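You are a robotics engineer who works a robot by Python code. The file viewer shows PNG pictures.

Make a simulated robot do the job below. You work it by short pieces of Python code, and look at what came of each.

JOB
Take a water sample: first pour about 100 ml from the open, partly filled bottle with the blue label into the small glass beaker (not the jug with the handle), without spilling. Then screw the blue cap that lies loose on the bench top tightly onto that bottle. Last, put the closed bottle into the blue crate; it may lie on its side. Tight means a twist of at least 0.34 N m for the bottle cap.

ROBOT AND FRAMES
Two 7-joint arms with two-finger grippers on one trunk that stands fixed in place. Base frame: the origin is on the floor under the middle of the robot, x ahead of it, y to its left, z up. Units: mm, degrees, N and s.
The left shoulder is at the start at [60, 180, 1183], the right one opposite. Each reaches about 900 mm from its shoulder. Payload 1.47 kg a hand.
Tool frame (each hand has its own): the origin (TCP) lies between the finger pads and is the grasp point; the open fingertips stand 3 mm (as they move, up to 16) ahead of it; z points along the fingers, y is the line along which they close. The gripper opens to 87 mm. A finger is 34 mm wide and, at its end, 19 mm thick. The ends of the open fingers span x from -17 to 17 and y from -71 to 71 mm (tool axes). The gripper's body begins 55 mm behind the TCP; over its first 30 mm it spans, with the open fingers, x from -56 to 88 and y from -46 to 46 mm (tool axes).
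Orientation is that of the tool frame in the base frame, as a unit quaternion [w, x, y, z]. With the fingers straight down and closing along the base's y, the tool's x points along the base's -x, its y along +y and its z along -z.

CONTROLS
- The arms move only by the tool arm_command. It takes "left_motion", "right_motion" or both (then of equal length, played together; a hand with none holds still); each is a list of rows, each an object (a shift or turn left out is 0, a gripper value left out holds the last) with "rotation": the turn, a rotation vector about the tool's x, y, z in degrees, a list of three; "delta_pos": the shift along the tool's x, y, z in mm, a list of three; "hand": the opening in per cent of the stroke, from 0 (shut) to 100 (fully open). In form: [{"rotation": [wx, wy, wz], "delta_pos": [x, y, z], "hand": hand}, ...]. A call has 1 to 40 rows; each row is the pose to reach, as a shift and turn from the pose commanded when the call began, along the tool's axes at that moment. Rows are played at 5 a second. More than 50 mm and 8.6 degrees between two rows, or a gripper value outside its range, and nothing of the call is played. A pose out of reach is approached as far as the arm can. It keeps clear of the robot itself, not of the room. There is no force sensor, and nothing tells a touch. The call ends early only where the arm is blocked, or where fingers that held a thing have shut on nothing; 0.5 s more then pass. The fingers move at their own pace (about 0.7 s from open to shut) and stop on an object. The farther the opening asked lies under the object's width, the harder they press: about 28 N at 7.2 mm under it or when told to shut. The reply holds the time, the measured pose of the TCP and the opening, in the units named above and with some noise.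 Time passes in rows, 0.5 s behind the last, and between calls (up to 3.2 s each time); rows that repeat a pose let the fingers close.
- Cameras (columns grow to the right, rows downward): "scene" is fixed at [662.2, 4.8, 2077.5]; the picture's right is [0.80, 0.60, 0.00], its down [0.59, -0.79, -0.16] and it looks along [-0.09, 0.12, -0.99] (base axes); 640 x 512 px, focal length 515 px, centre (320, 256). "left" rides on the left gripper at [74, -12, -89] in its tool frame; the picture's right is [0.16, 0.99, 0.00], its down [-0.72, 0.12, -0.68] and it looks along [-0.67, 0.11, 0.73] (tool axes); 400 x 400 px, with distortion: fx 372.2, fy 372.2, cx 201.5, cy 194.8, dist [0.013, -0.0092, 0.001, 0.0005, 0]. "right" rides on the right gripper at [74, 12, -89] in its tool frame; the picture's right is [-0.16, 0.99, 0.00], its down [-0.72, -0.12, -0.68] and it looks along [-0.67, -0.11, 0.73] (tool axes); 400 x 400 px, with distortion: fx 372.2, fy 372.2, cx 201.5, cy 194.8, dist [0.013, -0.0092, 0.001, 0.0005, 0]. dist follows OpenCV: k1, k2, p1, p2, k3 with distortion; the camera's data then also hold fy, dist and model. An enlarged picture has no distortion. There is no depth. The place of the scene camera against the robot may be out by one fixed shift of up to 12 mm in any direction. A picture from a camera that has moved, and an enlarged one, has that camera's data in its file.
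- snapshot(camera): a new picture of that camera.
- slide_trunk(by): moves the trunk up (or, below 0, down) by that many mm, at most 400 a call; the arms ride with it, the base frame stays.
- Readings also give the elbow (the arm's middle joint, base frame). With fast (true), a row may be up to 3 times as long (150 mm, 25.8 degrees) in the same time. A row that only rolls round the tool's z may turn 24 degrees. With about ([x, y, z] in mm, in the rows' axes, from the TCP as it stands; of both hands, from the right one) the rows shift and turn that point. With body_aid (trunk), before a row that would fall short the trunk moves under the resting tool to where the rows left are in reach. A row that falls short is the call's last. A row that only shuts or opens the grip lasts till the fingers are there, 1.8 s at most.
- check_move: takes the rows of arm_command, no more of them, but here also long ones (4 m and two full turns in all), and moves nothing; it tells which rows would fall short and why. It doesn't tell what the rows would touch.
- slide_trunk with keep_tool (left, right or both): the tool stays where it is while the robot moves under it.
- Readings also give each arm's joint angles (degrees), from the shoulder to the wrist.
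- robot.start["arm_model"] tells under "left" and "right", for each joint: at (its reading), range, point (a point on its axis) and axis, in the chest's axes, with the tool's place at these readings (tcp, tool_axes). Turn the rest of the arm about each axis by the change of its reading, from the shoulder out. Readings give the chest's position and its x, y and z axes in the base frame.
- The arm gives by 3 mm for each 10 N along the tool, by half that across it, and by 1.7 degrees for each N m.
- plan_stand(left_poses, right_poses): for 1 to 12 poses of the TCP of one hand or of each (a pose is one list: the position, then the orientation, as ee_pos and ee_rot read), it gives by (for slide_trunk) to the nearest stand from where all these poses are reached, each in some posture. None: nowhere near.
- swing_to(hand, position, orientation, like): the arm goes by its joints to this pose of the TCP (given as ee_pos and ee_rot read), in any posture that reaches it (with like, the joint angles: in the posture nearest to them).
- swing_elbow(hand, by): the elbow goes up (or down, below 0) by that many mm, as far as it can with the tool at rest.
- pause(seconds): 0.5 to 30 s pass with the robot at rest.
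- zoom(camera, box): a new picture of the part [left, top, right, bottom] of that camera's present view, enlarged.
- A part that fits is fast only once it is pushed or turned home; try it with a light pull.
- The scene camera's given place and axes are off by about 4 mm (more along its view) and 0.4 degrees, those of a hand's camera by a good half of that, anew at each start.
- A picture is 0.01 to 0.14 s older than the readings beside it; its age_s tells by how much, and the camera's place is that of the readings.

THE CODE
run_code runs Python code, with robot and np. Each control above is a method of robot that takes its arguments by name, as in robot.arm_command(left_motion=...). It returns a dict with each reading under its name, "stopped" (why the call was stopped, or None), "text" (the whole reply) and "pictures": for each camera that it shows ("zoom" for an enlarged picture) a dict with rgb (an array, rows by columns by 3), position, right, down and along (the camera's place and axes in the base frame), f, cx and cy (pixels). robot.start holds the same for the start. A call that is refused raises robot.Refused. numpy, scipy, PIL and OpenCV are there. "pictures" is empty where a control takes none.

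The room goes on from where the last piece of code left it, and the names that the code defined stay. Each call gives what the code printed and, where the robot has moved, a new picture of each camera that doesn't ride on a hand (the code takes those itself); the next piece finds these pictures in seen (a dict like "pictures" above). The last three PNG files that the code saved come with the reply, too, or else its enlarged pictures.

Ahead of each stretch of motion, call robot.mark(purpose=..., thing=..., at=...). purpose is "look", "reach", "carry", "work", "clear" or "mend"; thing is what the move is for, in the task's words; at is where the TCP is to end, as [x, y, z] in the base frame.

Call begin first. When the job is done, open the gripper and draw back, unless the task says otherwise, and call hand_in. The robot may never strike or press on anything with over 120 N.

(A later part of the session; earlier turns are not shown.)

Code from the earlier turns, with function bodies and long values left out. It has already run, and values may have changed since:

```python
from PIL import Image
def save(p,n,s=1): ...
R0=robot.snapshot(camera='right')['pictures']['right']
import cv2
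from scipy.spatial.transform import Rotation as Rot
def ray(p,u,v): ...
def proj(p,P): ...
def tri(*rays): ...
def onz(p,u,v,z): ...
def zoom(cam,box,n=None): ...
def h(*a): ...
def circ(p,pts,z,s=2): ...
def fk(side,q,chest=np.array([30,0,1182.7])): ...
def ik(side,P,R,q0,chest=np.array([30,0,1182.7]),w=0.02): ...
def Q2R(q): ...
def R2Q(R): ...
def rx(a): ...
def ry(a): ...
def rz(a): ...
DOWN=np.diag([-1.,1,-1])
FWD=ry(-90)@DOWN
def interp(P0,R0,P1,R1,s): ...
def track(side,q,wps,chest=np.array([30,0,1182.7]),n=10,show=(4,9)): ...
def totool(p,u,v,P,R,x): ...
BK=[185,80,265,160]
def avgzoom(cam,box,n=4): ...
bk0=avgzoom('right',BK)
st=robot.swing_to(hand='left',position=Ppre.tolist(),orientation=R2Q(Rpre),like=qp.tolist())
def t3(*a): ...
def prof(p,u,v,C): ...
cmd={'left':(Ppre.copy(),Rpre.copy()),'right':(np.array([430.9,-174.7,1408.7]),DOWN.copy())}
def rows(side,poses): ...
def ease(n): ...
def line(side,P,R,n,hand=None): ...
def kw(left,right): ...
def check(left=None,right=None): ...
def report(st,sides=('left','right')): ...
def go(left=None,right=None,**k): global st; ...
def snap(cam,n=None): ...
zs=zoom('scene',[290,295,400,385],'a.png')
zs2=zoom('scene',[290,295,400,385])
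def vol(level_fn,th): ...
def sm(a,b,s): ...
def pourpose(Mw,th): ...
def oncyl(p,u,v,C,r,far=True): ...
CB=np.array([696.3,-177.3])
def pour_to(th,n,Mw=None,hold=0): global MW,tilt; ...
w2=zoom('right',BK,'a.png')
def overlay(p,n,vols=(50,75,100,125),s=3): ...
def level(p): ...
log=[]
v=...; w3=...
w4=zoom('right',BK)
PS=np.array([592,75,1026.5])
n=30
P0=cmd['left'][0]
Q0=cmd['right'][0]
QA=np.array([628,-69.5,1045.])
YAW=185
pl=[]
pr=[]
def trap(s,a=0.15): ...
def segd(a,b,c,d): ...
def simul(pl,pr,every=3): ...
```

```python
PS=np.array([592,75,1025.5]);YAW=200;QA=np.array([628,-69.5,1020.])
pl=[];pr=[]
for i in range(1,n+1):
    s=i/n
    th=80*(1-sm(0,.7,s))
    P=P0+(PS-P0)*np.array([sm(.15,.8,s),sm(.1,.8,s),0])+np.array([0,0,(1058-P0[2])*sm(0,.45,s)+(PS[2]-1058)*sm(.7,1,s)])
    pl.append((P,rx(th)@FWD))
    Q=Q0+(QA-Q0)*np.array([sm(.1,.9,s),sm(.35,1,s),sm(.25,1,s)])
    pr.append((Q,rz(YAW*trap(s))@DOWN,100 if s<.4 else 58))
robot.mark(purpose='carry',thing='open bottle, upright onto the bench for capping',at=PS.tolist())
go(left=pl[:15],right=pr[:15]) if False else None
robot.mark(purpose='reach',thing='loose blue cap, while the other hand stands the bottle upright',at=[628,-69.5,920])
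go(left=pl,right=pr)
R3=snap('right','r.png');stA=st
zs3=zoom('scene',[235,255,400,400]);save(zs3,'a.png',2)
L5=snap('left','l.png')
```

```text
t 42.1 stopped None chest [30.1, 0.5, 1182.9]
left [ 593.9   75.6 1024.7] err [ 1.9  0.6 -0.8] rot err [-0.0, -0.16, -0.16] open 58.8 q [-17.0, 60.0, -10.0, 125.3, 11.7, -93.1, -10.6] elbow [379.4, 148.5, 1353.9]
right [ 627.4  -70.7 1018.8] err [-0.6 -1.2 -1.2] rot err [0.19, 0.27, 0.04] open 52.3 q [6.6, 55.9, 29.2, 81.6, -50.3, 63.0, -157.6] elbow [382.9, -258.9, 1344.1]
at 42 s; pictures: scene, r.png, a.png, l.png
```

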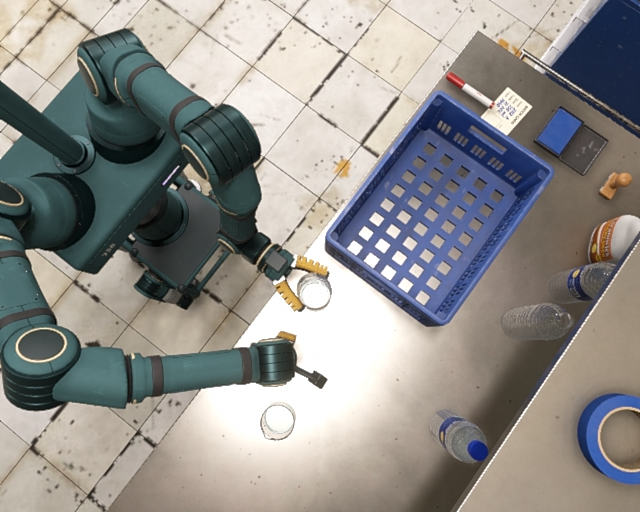

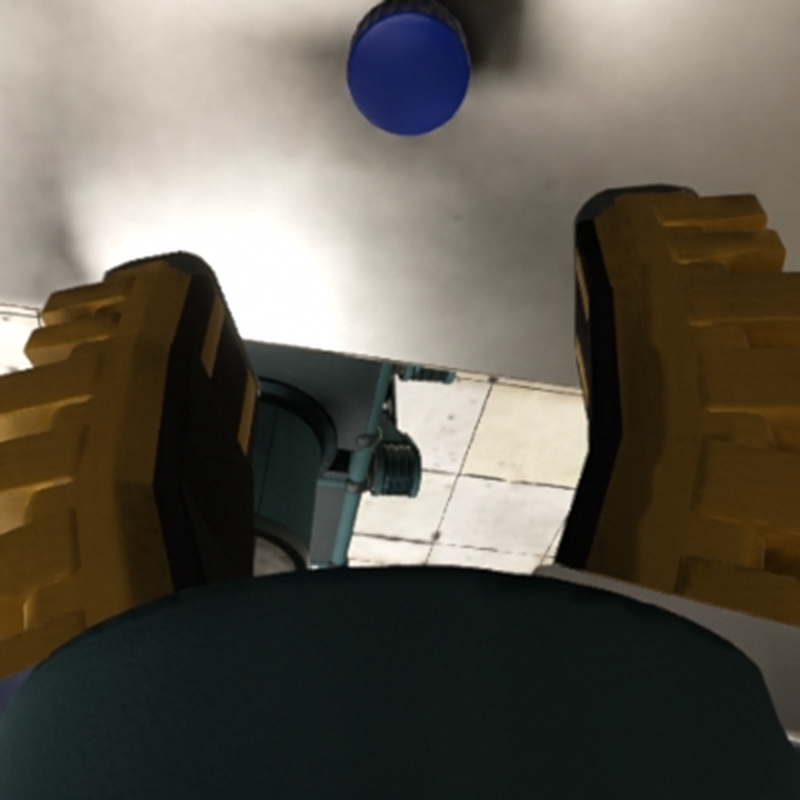

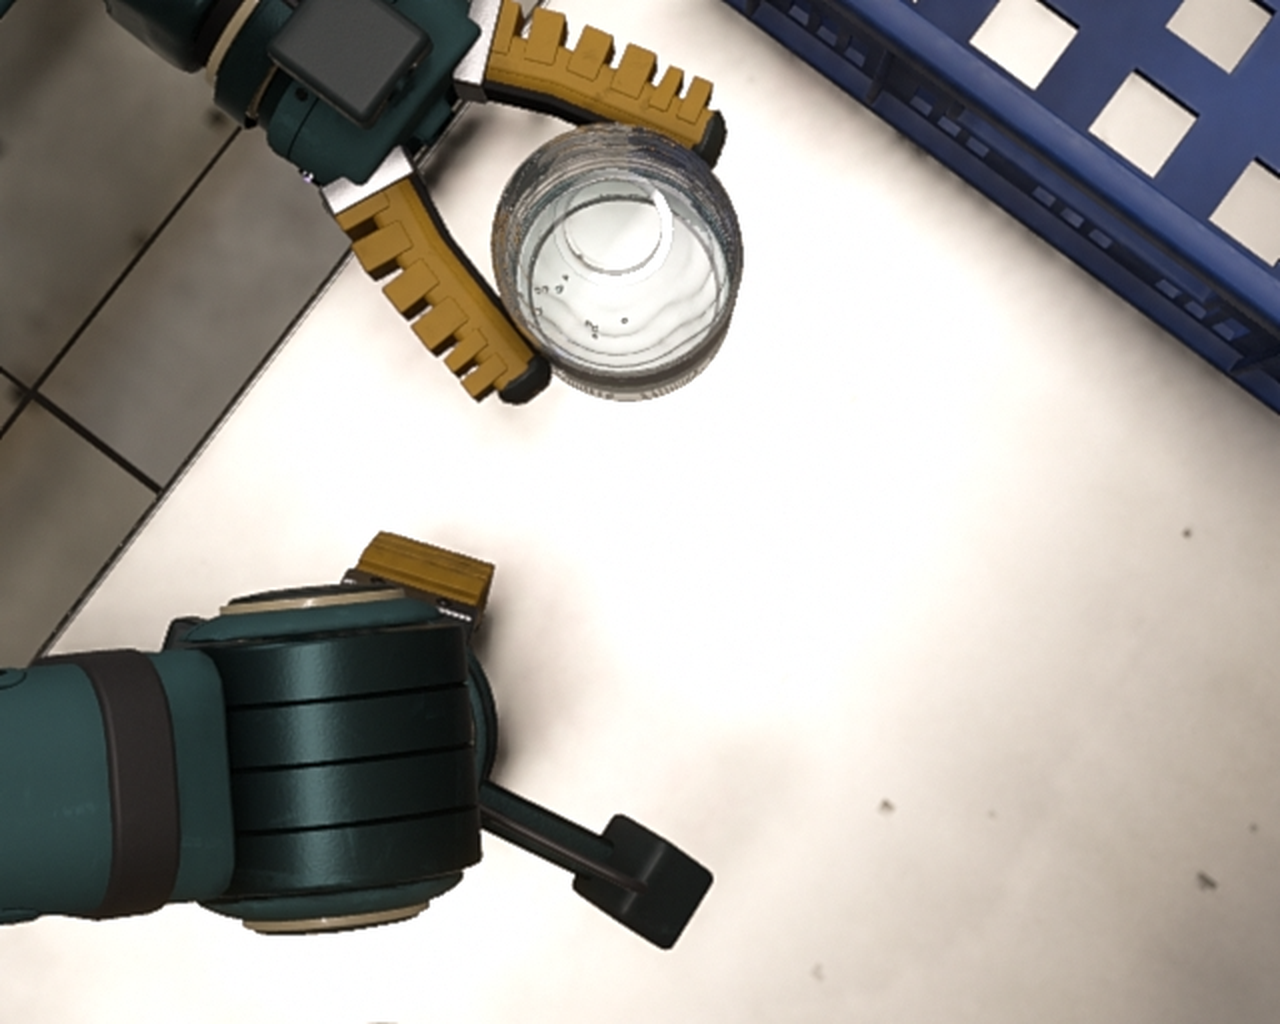

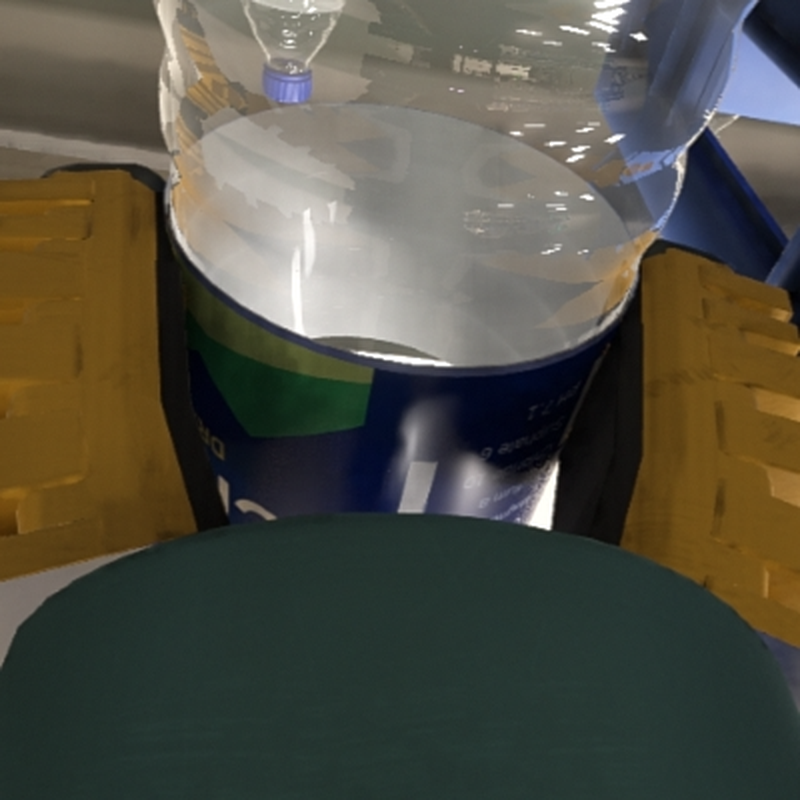

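```python
c1=avgzoom('right',[165,0,245,80]);save(c1,'a.png',3)
ms=avgzoom('scene',[265,250,365,330]);save(ms,'b.png',2)
f1=avgzoom('right',[30,0,370,340]);save(f1,'c.png',3)
print({k:v for k,v in c1.items() if k!='rgb'})
```

```text
{'position': array([ 701.6,  -55.4, 1107.6]), 'right': array([ 0.2, -1. , -0. ]), 'down': array([-0.7, -0.1,  0.7]), 'along': array([-0.7, -0.1, -0.7]), 'f': 1861.6, 'cx': 182.6, 'cy': 973.5, 'age_s': 0.046}
at 42 s; pictures: a.png, b.png, c.png
```

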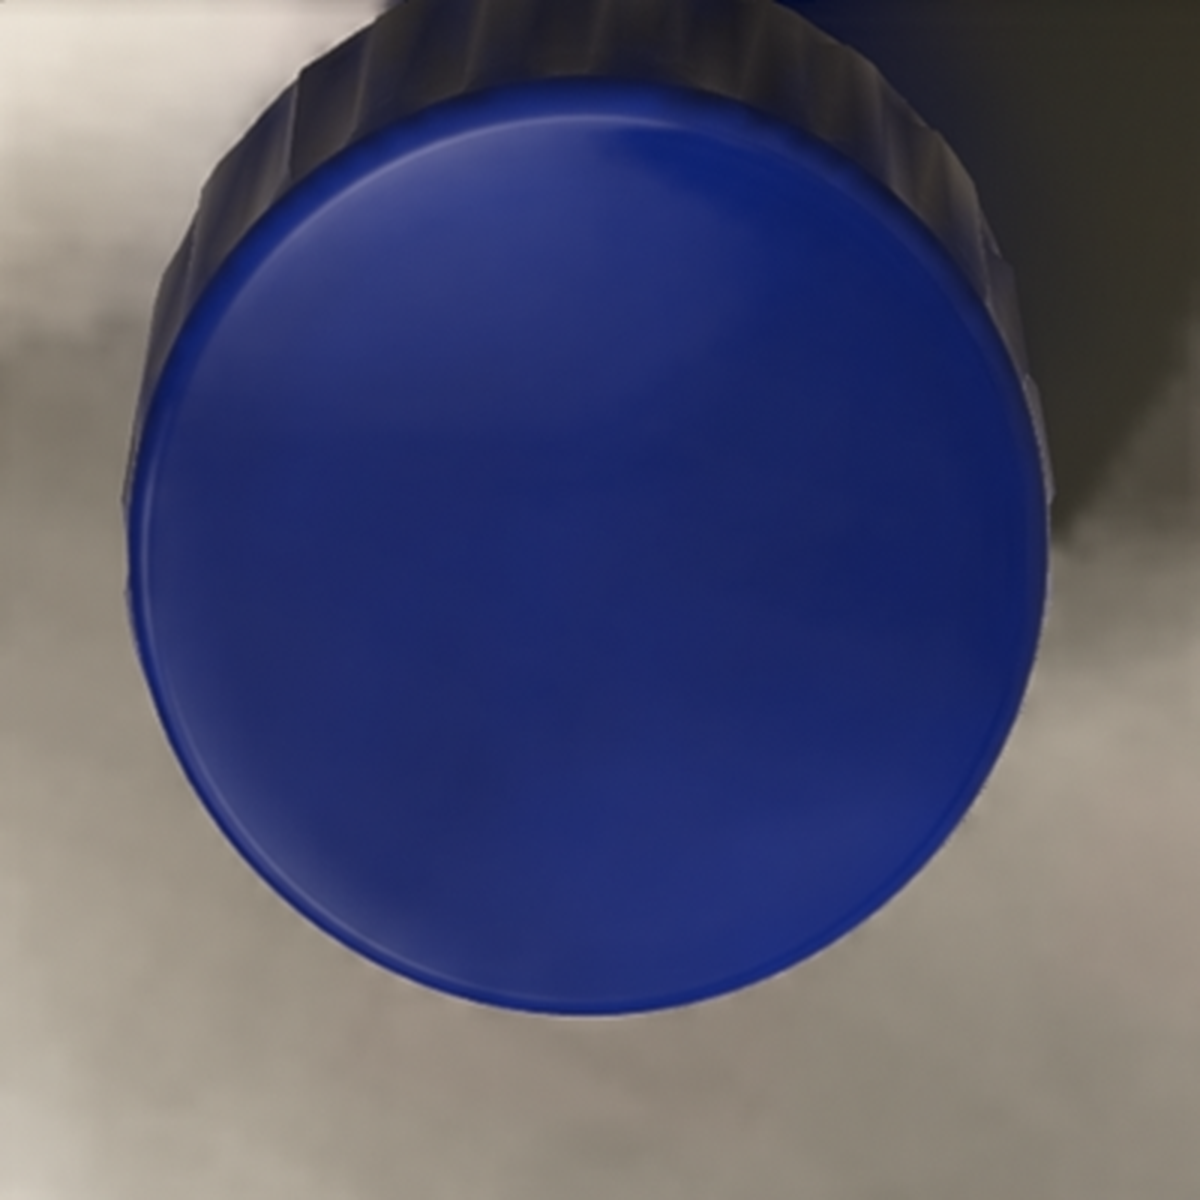

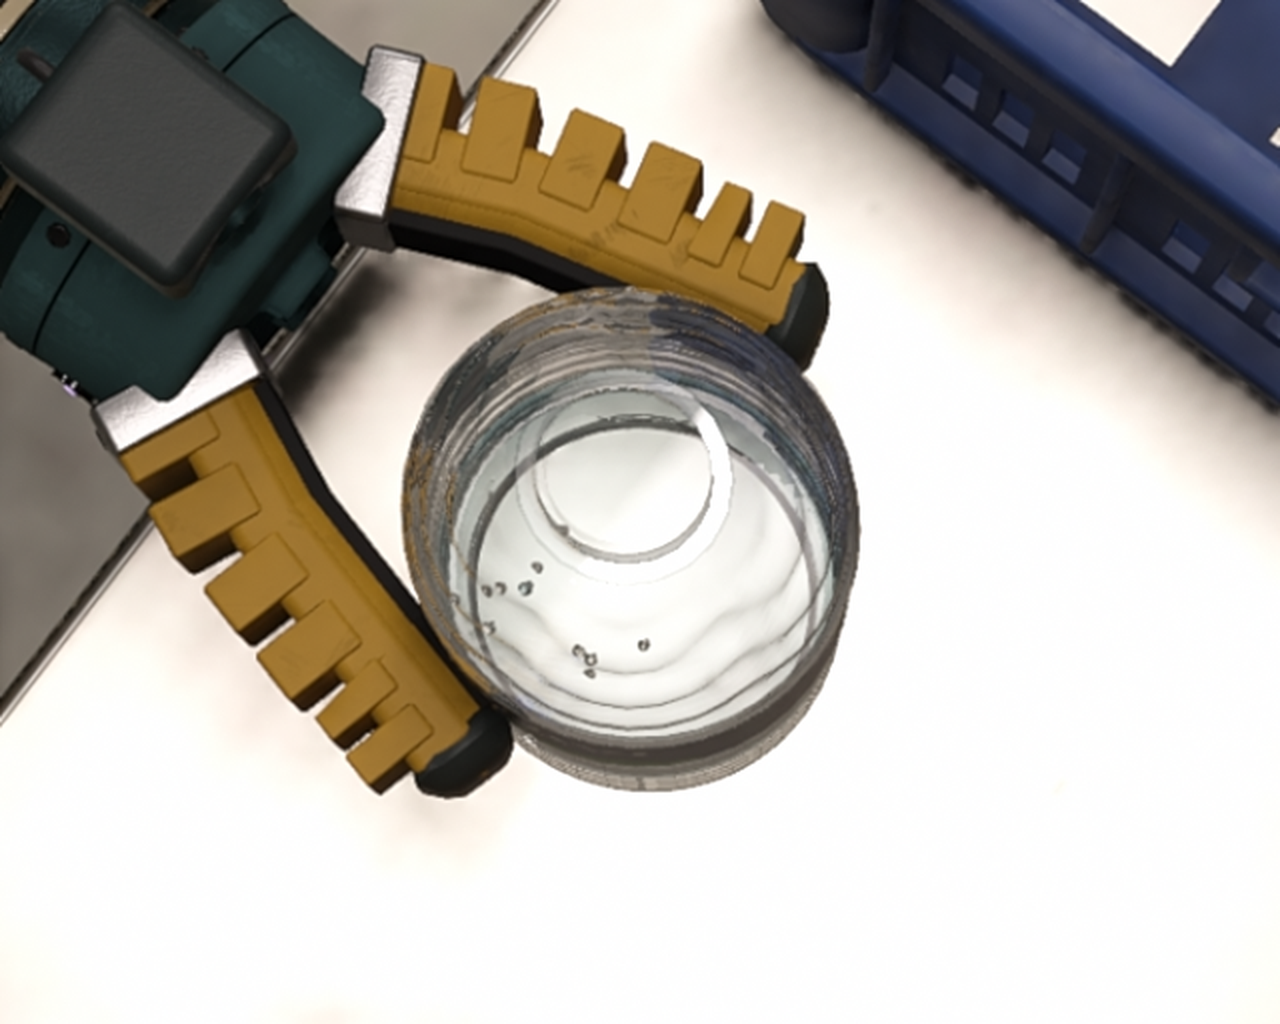

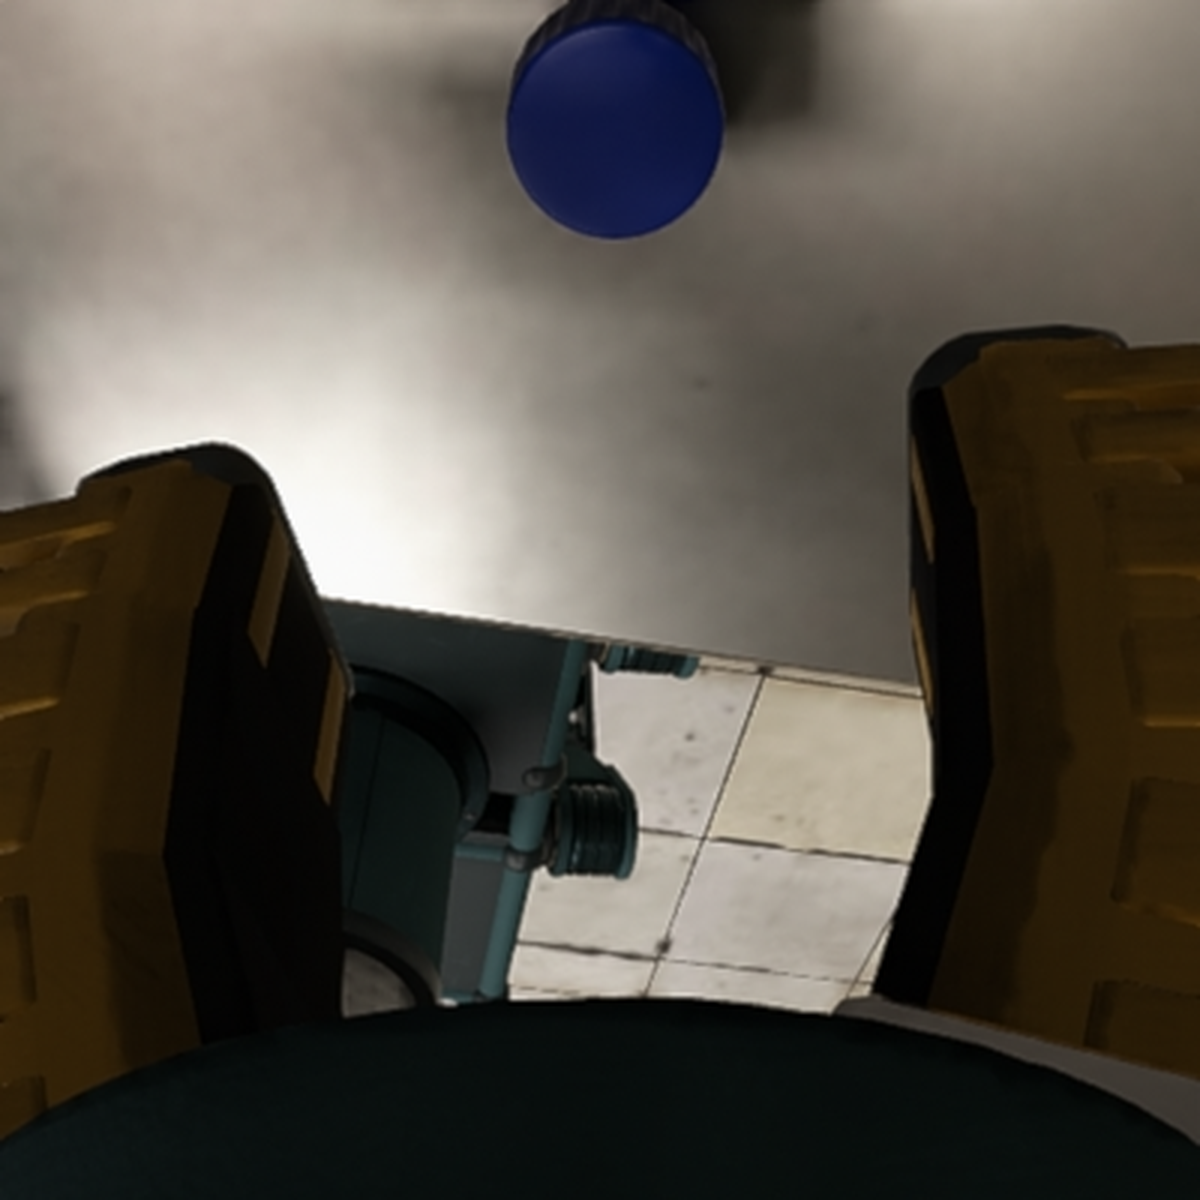

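```python
capC=[(128,560),(160,720),(300,915),(590,1015),(860,915),(1000,760),(1048,560),(1000,340),(860,165),(590,75),(330,160),(190,330)]
for z in (912,914,916,918): print(z,circ(c1,capC,z,3))
PR=np.array(st['right_ee_pos']);RR=Q2R(st['right_ee_rot'])
print(RR.T@(f1['position']-PR))
np.set_printoptions(precision=2,suppress=True)
for q in [(165,855),(994,768),(196,607),(976,510),(231,486),(943,385),(190,461),(980,346)]: print(q,totool(f1,*t3(*q),PR,RR,17))
print('mouth',circ(ms,[(624,562),(532,470),(715,470),(560,535),(690,535)],1151),circ(ms,[(514,470),(733,480),(624,585),(620,367)],1135))
print('left finger pts scene',[onz(ms,*h(*q),1041.7)-np.array(st['left_ee_pos']) for q in [(421,57),(118,452),(385,215),(262,375),(805,212),(378,793)]])
print('left finger pts scene',[onz(zs2,*h(*q),1041.7)-np.array([710.1,20.5,1024.7]) for q in [(446,186),(176,552),(415,335),(306,478),(792,325),(403,855)]])
im=np.clip(f1['rgb']/255,0,1)**0.45*255;save({'rgb':im},'c.png',3)
```

```text
912 (array([631.5, -70.2,  15.8]), 0.22)
914 (array([632.2, -70.1,  15.6]), 0.22)
916 (array([632.9, -69.9,  15.4]), 0.22)
918 (array([633.6, -69.8,  15.3]), 0.22)
[ 74.7  10.6 -89.1]
(165, 855) [ 17.   -26.12 -36.12]
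(994, 768) [ 17.    24.16 -36.56]
(196, 607) [ 17.   -30.03 -11.08]
(976, 510) [ 17.    28.25 -11.8 ]
(231, 486) [ 17.   -30.79   5.41]
(943, 385) [17.   29.19  5.41]
(190, 461) [ 17.   -35.68  10.51]
(980, 346) [17.   33.22 10.65]
mouth (array([599.05,  69.61,  12.89]), 0.11) (array([598.33,  70.09,  15.69]), 0.02)
left finger pts scene [array([-67.91,  34.78,  17.  ]), array([-67.71, -44.03,  17.  ]), array([-57.06,  11.21,  17.  ]), array([-57.05, -20.71,  17.  ]), array([-4.23, 51.68, 17.  ]), array([ -2.48, -61.79,  17.  ])]
left finger pts scene [array([-66.05,  34.53,  17.  ]), array([-65.48, -44.55,  17.  ]), array([-54.78,  10.48,  17.  ]), array([-55.09, -20.76,  17.  ]), array([-3.1 , 51.65, 17.  ]), array([ -2.88, -61.98,  17.  ])]
at 42 s; pictures: c.png
```

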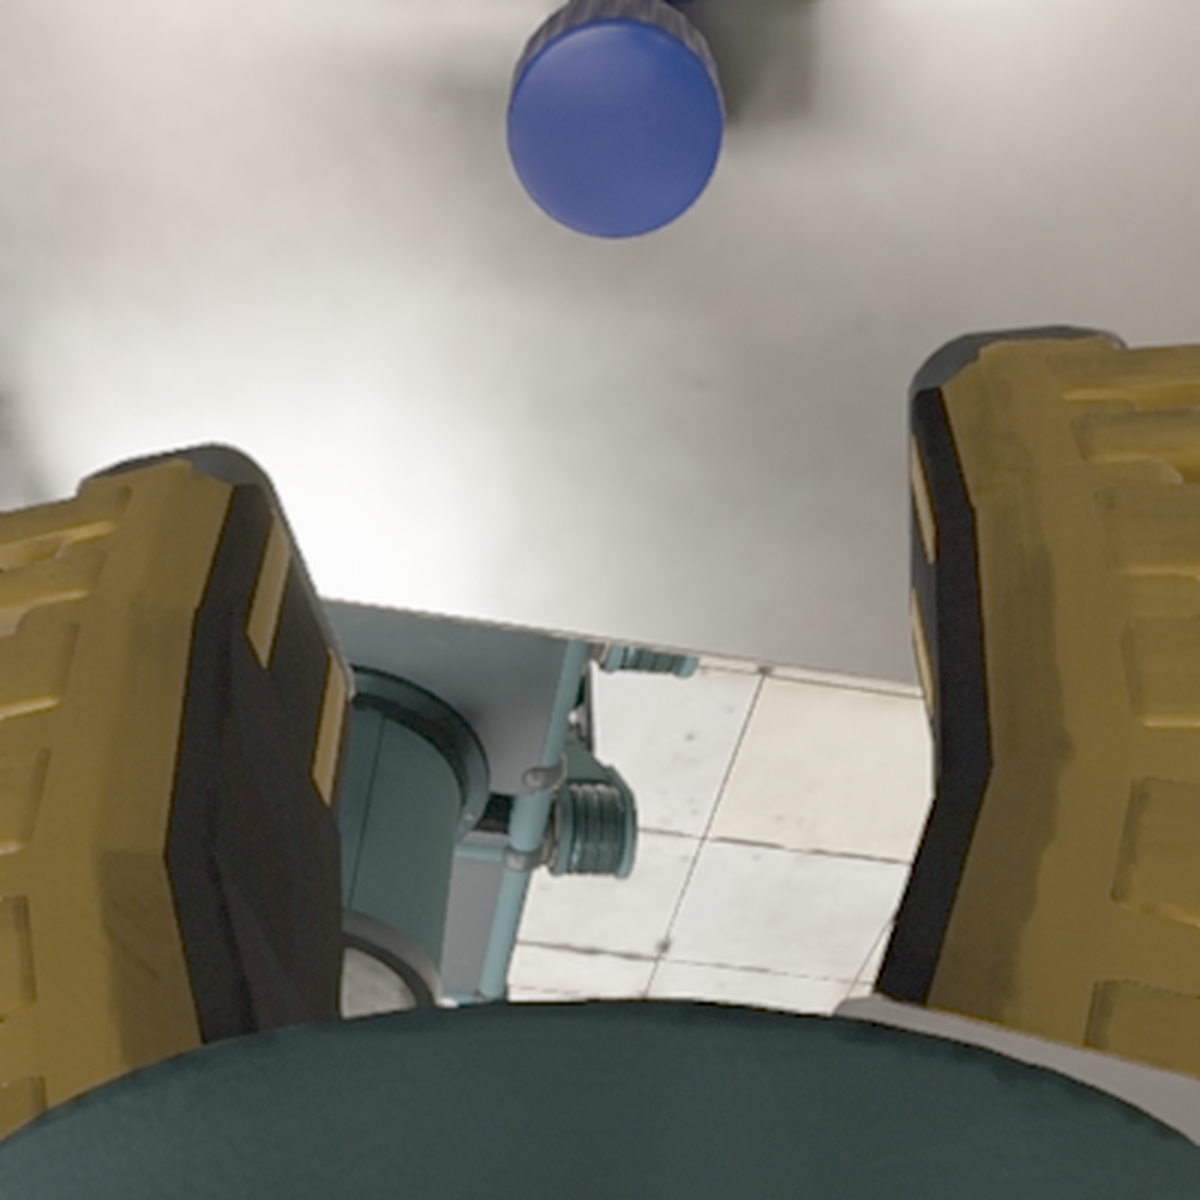

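```python
np.set_printoptions(precision=1,suppress=True)
def now(n=4):
    global st
    rs_=[robot.snapshot(camera='right') for i in range(n)]
    if 'right_ee_pos' not in rs_[0]: print(rs_[0].keys());return
    st=dict(rs_[-1])
    for s in ('left','right'):
        st[s+'_ee_pos']=np.mean([r[s+'_ee_pos'] for r in rs_],0)
        st[s+'_ee_rot']=R2Q(Rot.from_matrix([Q2R(r[s+'_ee_rot']) for r in rs_]).mean().as_matrix())
    report(st)
now();stA=st
RC=rz(200)@DOWN
robot.mark(purpose='reach',thing='loose blue cap',at=[630,-69.2,917.5])
go(right=line('right',[630,-69.3,921.5],RC,7))
```

```text
dict_keys(['stopped', 'text', 'taken', 'pictures'])
t 43.9 stopped None chest [30.3, 0.6, 1182.6]
left [ 594.1   75.5 1024.6] err [ 2.1  0.5 -0.9] rot err [-0.0, -0.16, -0.16] open 58.8 q [-17.0, 59.9, -9.9, 125.3, 11.7, -93.0, -10.7] elbow [379.4, 148.5, 1353.9]
right [628.9 -69.5 921.6] err [-1.1 -0.2  0.1] rot err [0.09, 0.13, -0.08] open 52.3 q [7.9, 65.1, 25.6, 80.2, -56.0, 55.4, -155.2] elbow [400.0, -251.6, 1288.7]
at 44 s; pictures: scene
```

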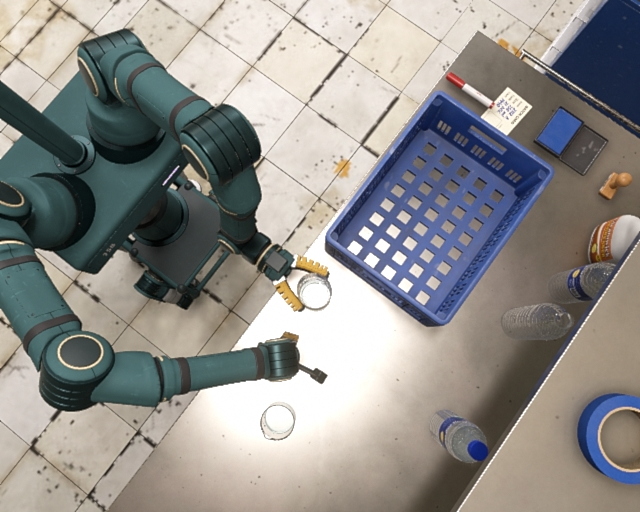

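```python
now()
R4=snap('right','r.png')
c2=avgzoom('right',[110,70,290,250]);save({'rgb':np.clip(c2['rgb']/255,0,1)**0.6*255},'a.png',3)
```

```text
dict_keys(['stopped', 'text', 'taken', 'pictures'])
at 44 s; pictures: r.png, a.png
```

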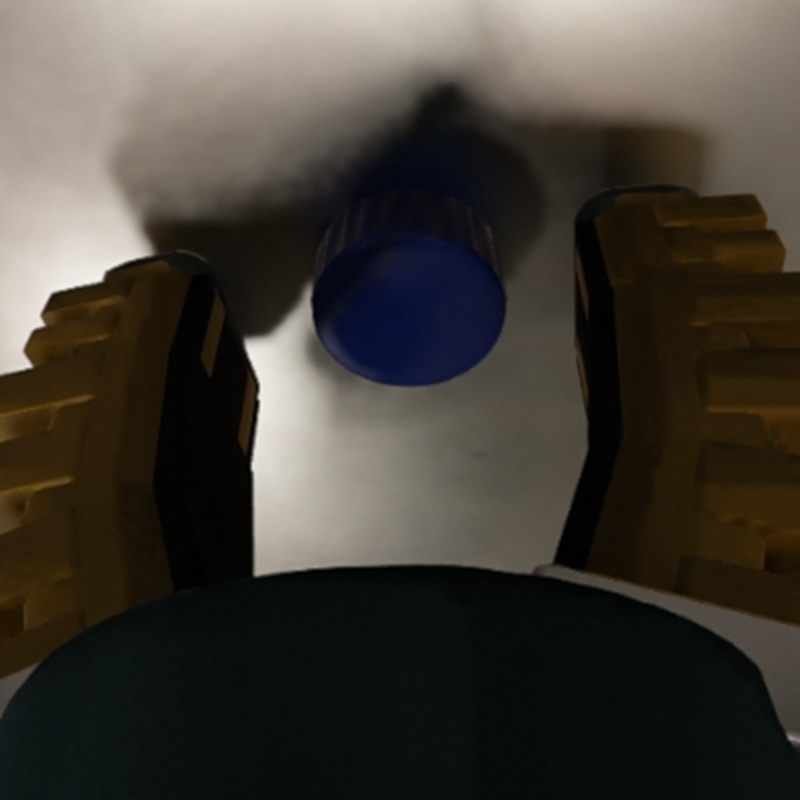

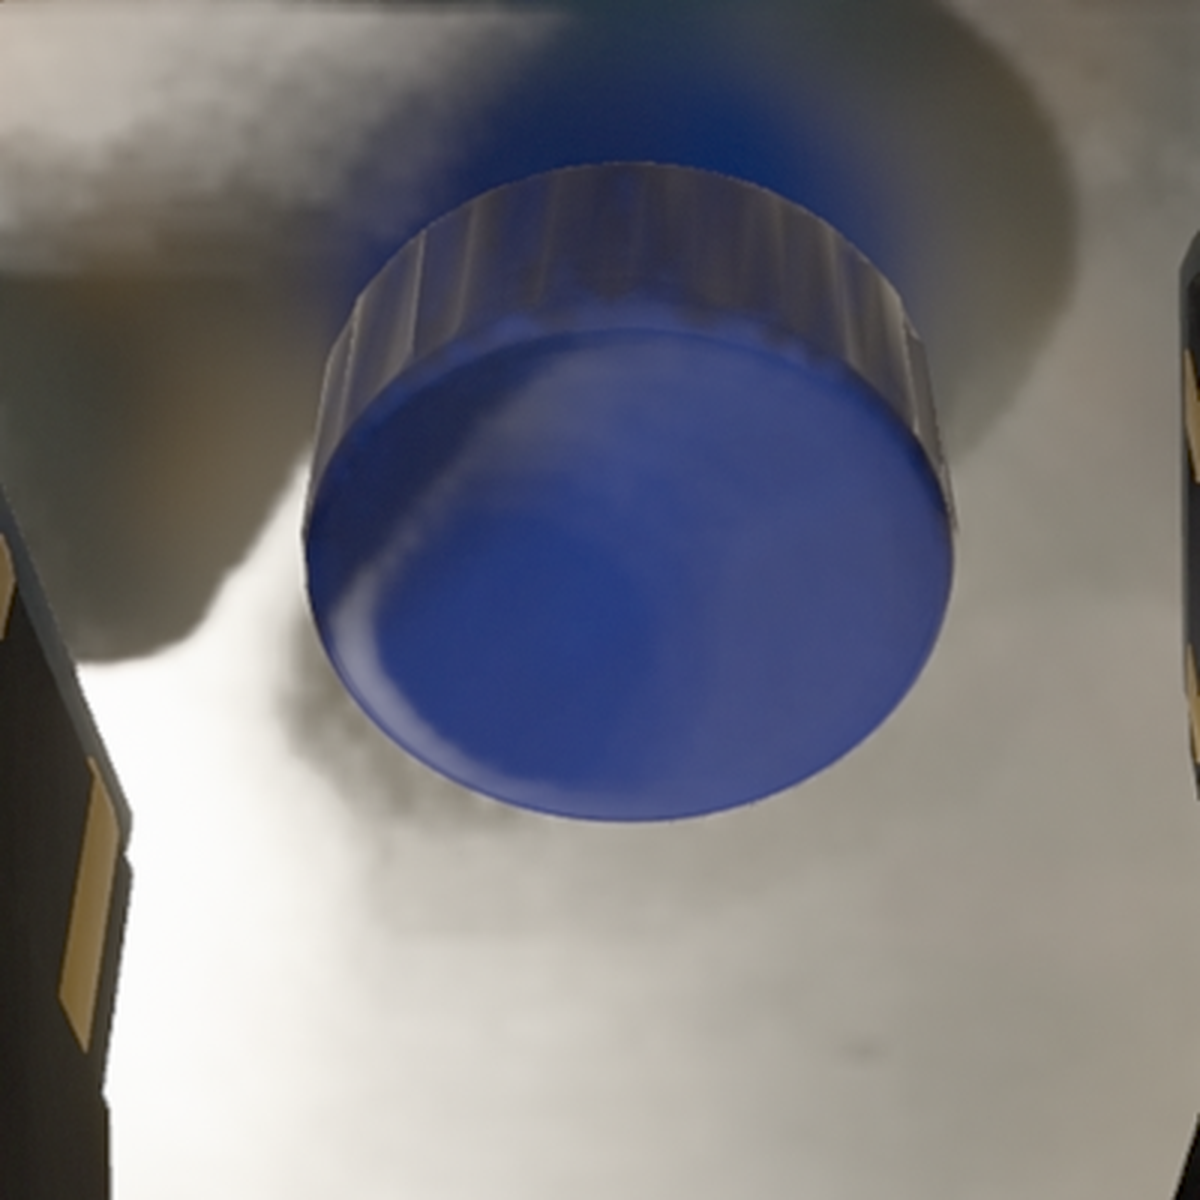

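```python
def camM(p):
    U,_,V=np.linalg.svd(np.array([p['right'],p['down'],p['along']]).T);return U@V
Rs=ry(0.07)@DOWN
CP=Rs.T@(bk0['position']-np.array([430.95,-174.65,1408.68]));CR=Rs.T@camM(bk0)
np.set_printoptions(precision=2,suppress=True)
print(CP,np.round(CR.T,4).tolist())
def toolpose(p):
    R=camM(p)@CR.T;return p['position']-R@CP,R
def intool(p):
    q=dict(p);q['position']=CP;q['right'],q['down'],q['along']=CR.T;return q
print(toolpose(c1)[0],toolpose(c2)[0])
capD=[(305,550),(330,650),(420,758),(630,822),(830,762),(925,650),(954,550),(905,420),(790,335),(630,308),(480,338),(350,440)]
capDb=[(330,358),(358,297),(422,232),(478,195),(630,161),(780,198),(836,232),(897,292),(920,335)]
for z in (912,914,916): print(z,circ(c2,capD,z,3))
for z in (899,901,903): print(z,circ(c2,capDb,z,3))
for z in (6,7,8): print('tool',z,circ(intool(c2),capD,z,3))
ft=intool(f1)
# mirror pairs on the two pads
def mirror(a,b,y0=0.6):
    o1,d1=ray(ft,*t3(*a));o2,d2=ray(ft,*t3(*b));return o1,d1,o2,d2
for y in (-25.5,-26.5):
    out=[]
    for q in [(249,633),(265,667),(315,772),(330,806),(279,515),(290,545),(333,657),(346,694)]:
        o,d=ray(ft,*t3(*q));out.append(o+d*((y-(0.7 if len(out)>3 else 0))-o[1])/d[1])
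    print(np.array(out))
```

```text
[ 73.46  12.15 -89.23] [[-0.1561, 0.9877, 0.001], [-0.7232, -0.1136, -0.6813], [-0.6728, -0.107, 0.732]]
[ 628.41  -68.98 1018.36] [628.71 -68.67 920.24]
912 (array([629.3 , -69.98,  15.7 ]), 0.33)
914 (array([630.8 , -69.67,  15.38]), 0.32)
916 (array([632.29, -69.37,  15.05]), 0.32)
899 (array([628.72, -70.04,  16.32]), 0.1)
901 (array([630.05, -69.77,  16.03]), 0.1)
903 (array([631.38, -69.5 ,  15.73]), 0.1)
tool 6 (array([ 1.82,  1.68, 15.33]), 0.32)
tool 7 (array([ 1.06,  1.57, 15.49]), 0.32)
tool 8 (array([ 0.31,  1.46, 15.66]), 0.32)
[[ 12.51 -25.5  -11.92]
 [  8.84 -25.5  -11.81]
 [ -3.88 -25.5  -11.33]
 [ -8.24 -25.5  -11.37]
 [ 12.33 -26.2    4.08]
 [  9.23 -26.2    3.88]
 [ -3.72 -26.2    3.5 ]
 [ -8.16 -26.2    3.09]]
[[ 10.89 -26.5   -9.86]
 [  7.12 -26.5   -9.75]
 [ -5.94 -26.5   -9.26]
 [-10.41 -26.5   -9.31]
 [ 10.73 -27.2    6.52]
 [  7.55 -27.2    6.31]
 [ -5.73 -27.2    5.92]
 [-10.29 -27.2    5.5 ]]
at 44 s; pictures: none, as the robot has not moved
```

```python
capCb=[(165,275),(203,188),(303,70),(850,45),(937,130),(1010,265)]
for z in (897,899,901,903,905): print(z,circ(c1,capCb,z,3),circ(c2,capDb,z,3))
for z in (910,912,914,916,918): print(z,circ(c1,[(133,630),(200,803),(300,913),(590,1015),(860,913),(1000,760),(1046,600)],z,3),circ(c2,[(311,595),(340,668),(420,757),(630,822),(830,762),(925,648),(951,580)],z,3))
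print(tri(ray(f1,*t3(701,382)),ray(c2,*t3(862,1050))))
for p in (c1,f1,c2): print(toolpose(p)[0],np.degrees(Rot.from_matrix(toolpose(p)[1]@RC.T).as_rotvec()))
Rt=intool(R0)
for q in [(33,385),(47,380),(735,525),(770,462),(710,572)]:
    o,d=ray(Rt,*h(*q));print(q,o+d*(17-o[0])/d[0])
for q in [(690,307),(366,747),(551,260),(601,260),(529,260),(292,667),(283,624),(273,601)]: print(q,onz(zs,*h(*q),1041.8)-np.array([709.5-2,21-4.8,0]))
```

```text
897 (array([630.42, -70.5 ,  16.33]), 0.04) (array([627.4 , -70.32,  16.62]), 0.11)
899 (array([631.1 , -70.36,  16.18]), 0.04) (array([628.72, -70.04,  16.32]), 0.1)
901 (array([631.77, -70.21,  16.02]), 0.04) (array([630.05, -69.77,  16.03]), 0.1)
903 (array([632.45, -70.07,  15.87]), 0.04) (array([631.38, -69.5 ,  15.73]), 0.1)
905 (array([633.12, -69.92,  15.71]), 0.04) (array([632.71, -69.23,  15.44]), 0.1)
910 (array([630.96, -70.26,  16.06]), 0.22) (array([627.69, -70.26,  15.91]), 0.25)
912 (array([631.68, -70.1 ,  15.9 ]), 0.22) (array([629.18, -69.95,  15.59]), 0.24)
914 (array([632.39, -69.95,  15.73]), 0.21) (array([630.68, -69.65,  15.27]), 0.24)
916 (array([633.11, -69.8 ,  15.57]), 0.21) (array([632.17, -69.34,  14.95]), 0.23)
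918 (array([633.82, -69.65,  15.41]), 0.21) (array([633.67, -69.04,  14.63]), 0.23)
(array([589.9 , -93.18, 903.75]), [0.4, 0.4])
[ 628.41  -68.98 1018.36] [-0.04 -0.02 -0.15]
[ 628.41  -68.98 1018.36] [-0.04 -0.02 -0.15]
[628.71 -68.67 920.24] [ 0.    0.05 -0.1 ]
(33, 385) [ 17.   -44.96 -18.78]
(47, 380) [ 17.   -43.3  -18.11]
(735, 525) [ 17.    32.26 -49.78]
(770, 462) [ 17.    37.43 -43.23]
(710, 572) [ 17.    28.88 -54.18]
(690, 307) [ -16.63   47.7  1041.8 ]
(366, 747) [ -16.41  -46.91 1041.8 ]
(551, 260) [ -40.98   39.58 1041.8 ]
(601, 260) [ -33.97   44.87 1041.8 ]
(529, 260) [ -44.06   37.26 1041.8 ]
(292, 667) [ -34.87  -43.77 1041.8 ]
(283, 624) [ -40.56  -38.86 1041.8 ]
(273, 601) [ -44.32  -36.77 1041.8 ]
at 44 s; pictures: none, as the robot has not moved
```

```python
np.set_printoptions(precision=1,suppress=True)
Pc=np.array([631.6,-69.6,918.8])
go(right=[(Pc,RC,50),(Pc,RC,42),(Pc,RC,15)])
R5=snap('right','r.png')
c3=avgzoom('right',[110,70,290,250]);save({'rgb':np.clip(c3['rgb']/255,0,1)**0.6*255},'a.png',3)
print(toolpose(c3)[0])
```

```text
t 45.1 stopped None chest [29.9, 0.5, 1182.7]
left [ 593.8   75.5 1024.7] err [ 1.8  0.5 -0.8] rot err [0.0, -0.16, 0.0] open 58.8 q [-17.0, 59.9, -9.9, 125.3, 11.7, -93.0, -10.6] elbow [379.4, 148.5, 1353.9]
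right [630.5 -70.9 921.2] err [-1.1 -1.3  2.4] rot err [0.09, 0.13, -0.08] open 21.7 q [7.8, 65.3, 25.7, 79.6, -55.9, 55.6, -155.4] elbow [403.7, -248.0, 1286.5]
[630.1 -68.3 920.3]
at 45 s; pictures: scene, r.png, a.png
```

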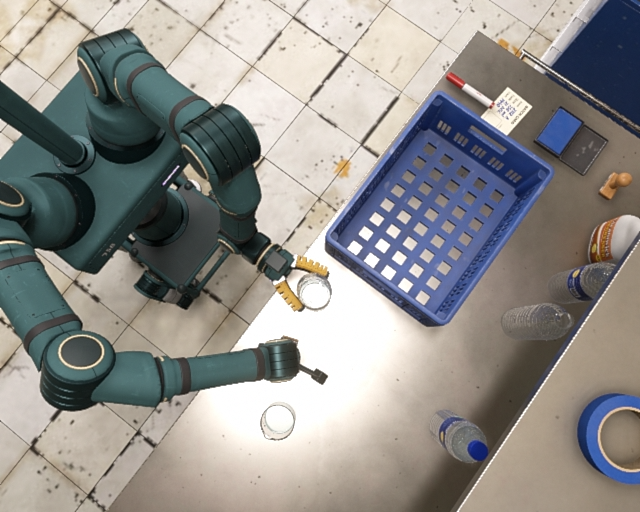

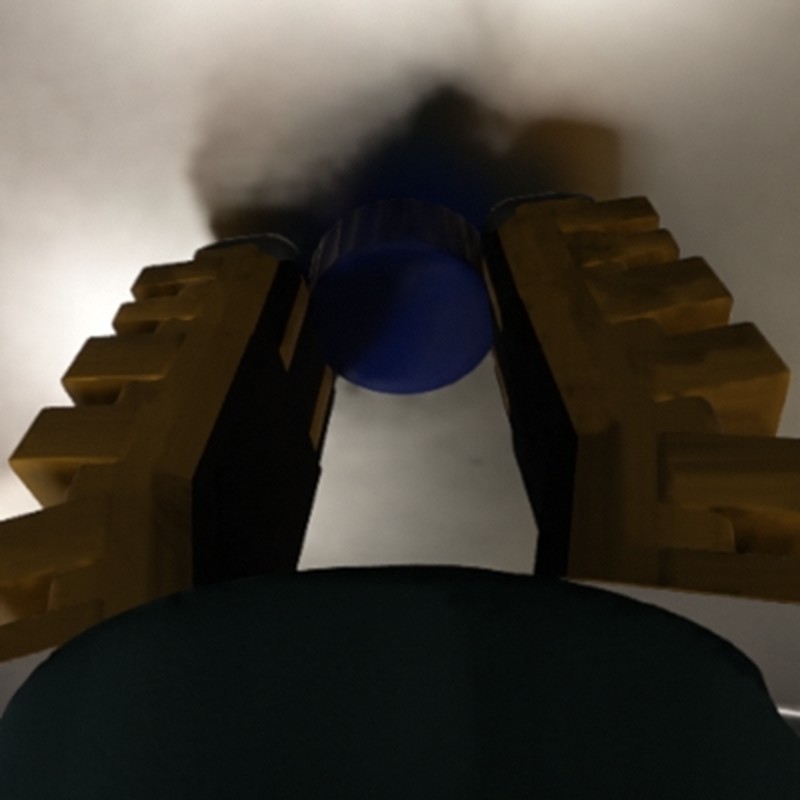

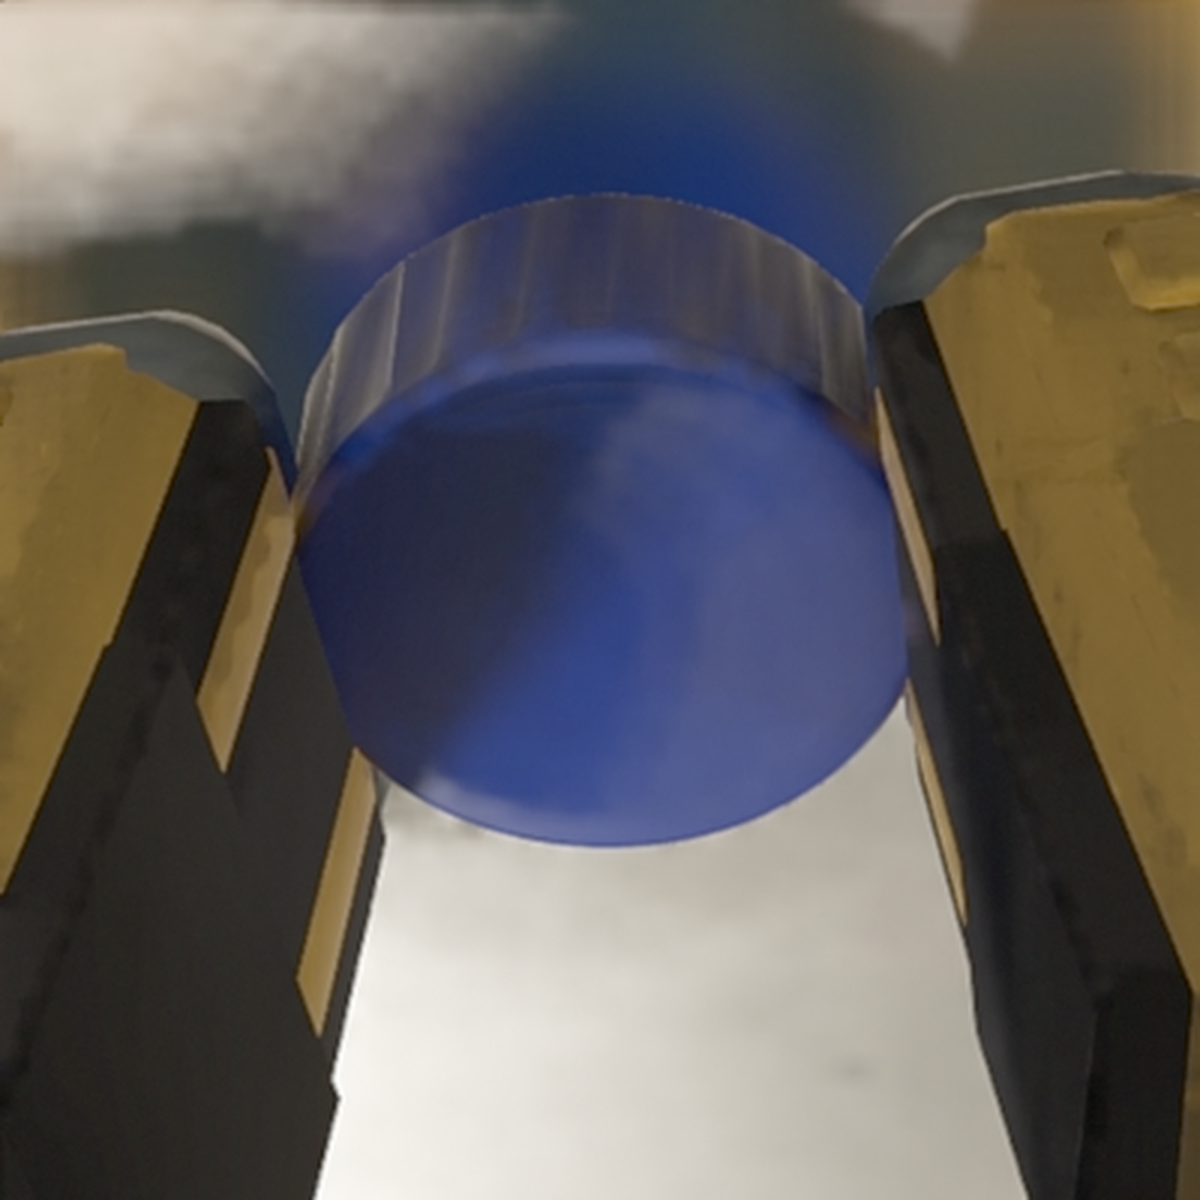

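```python
Q0=cmd['right'][0];QH=np.array([603,74.6,1226.]);n=18;pr=[]
for i in range(1,n+1):
    s=i/n;u=sm(.35,1,s)
    pr.append((Q0+(QH-Q0)*np.array([u,u,sm(0,.8,s)]),rz(200+12*sm(.2,1,s))@DOWN,8))
print(np.array([p[0] for p in pr])[7:15])
check(right=pr)
robot.mark(purpose='carry',thing='blue cap onto the bottle mouth',at=[603,74.6,1162])
go(right=pr)
R6=snap('right','r.png')
```

```text
[[ 630.   -61.4 1097.9]
 [ 627.7  -50.1 1128.8]
 [ 624.8  -35.5 1157.5]
 [ 621.5  -18.5 1182.7]
 [ 617.8   -0.3 1203.2]
 [ 614.2   18.1 1217.9]
 [ 610.7   35.6 1225.3]
 [ 607.7   51.  1226. ]]
every row is in reach
t 49.2 stopped None chest [30.1, 0.5, 1182.6]
left [ 594.    75.5 1024.6] err [ 2.   0.5 -0.9] rot err [-0.0, -0.0, -0.16] open 58.8 q [-17.0, 59.9, -9.9, 125.3, 11.7, -93.0, -10.7] elbow [379.4, 148.5, 1353.9]
right [ 602.3   74.4 1227.4] err [-0.7 -0.2  1.4] rot err [0.14, -0.08, -0.2] open 19.0 q [-13.6, 53.5, 36.4, 60.0, -43.4, 89.3, -164.0] elbow [357.5, -156.8, 1397.0]
at 49 s; pictures: scene, r.png
```

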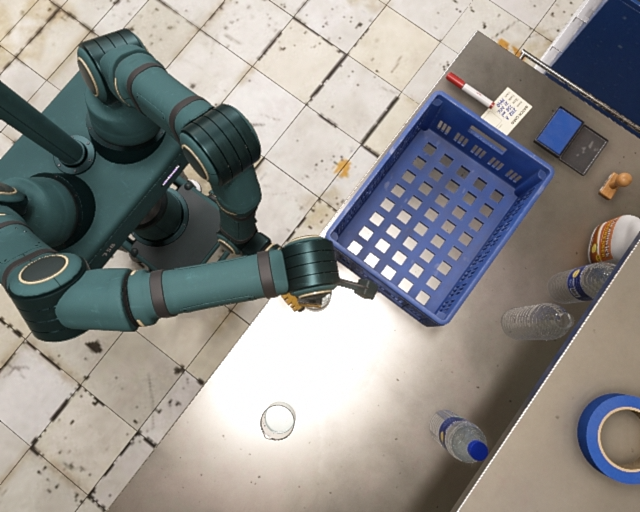

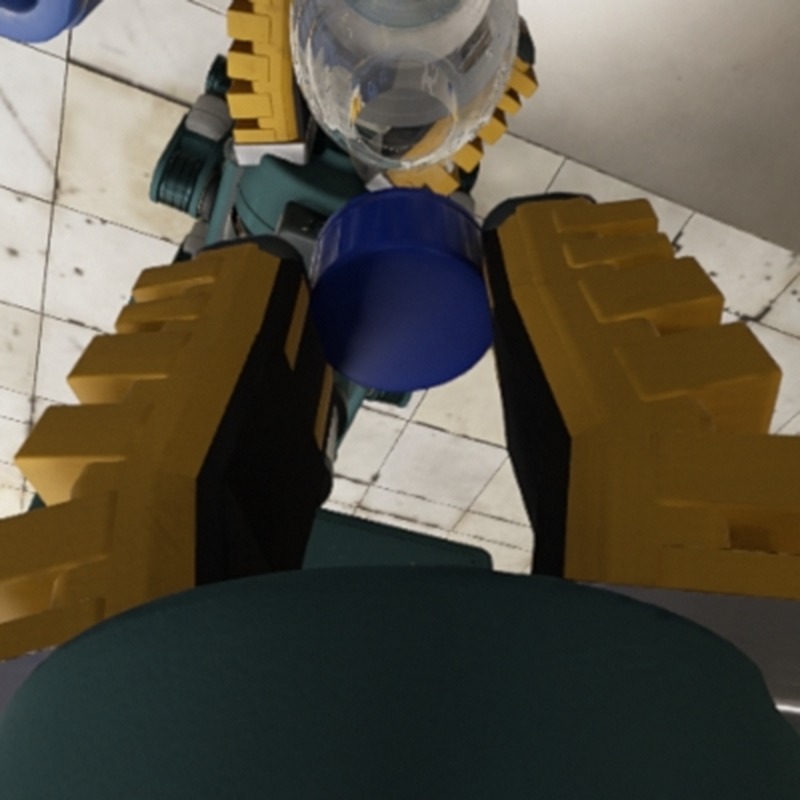

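```python
m1=avgzoom('right',[150,5,255,110]);save(m1,'a.png',3)
c4=avgzoom('right',[110,70,290,250]);save({'rgb':np.clip(c4['rgb']/255,0,1)**0.6*255},'b.png',3)
print(toolpose(m1)[0],np.degrees(Rot.from_matrix(toolpose(m1)[1]@cmd['right'][1].T).as_rotvec()))
```

```text
[ 602.3   75.9 1225.9] [ 0.  -0.2 -0.2]
at 49 s; pictures: a.png, b.png
```

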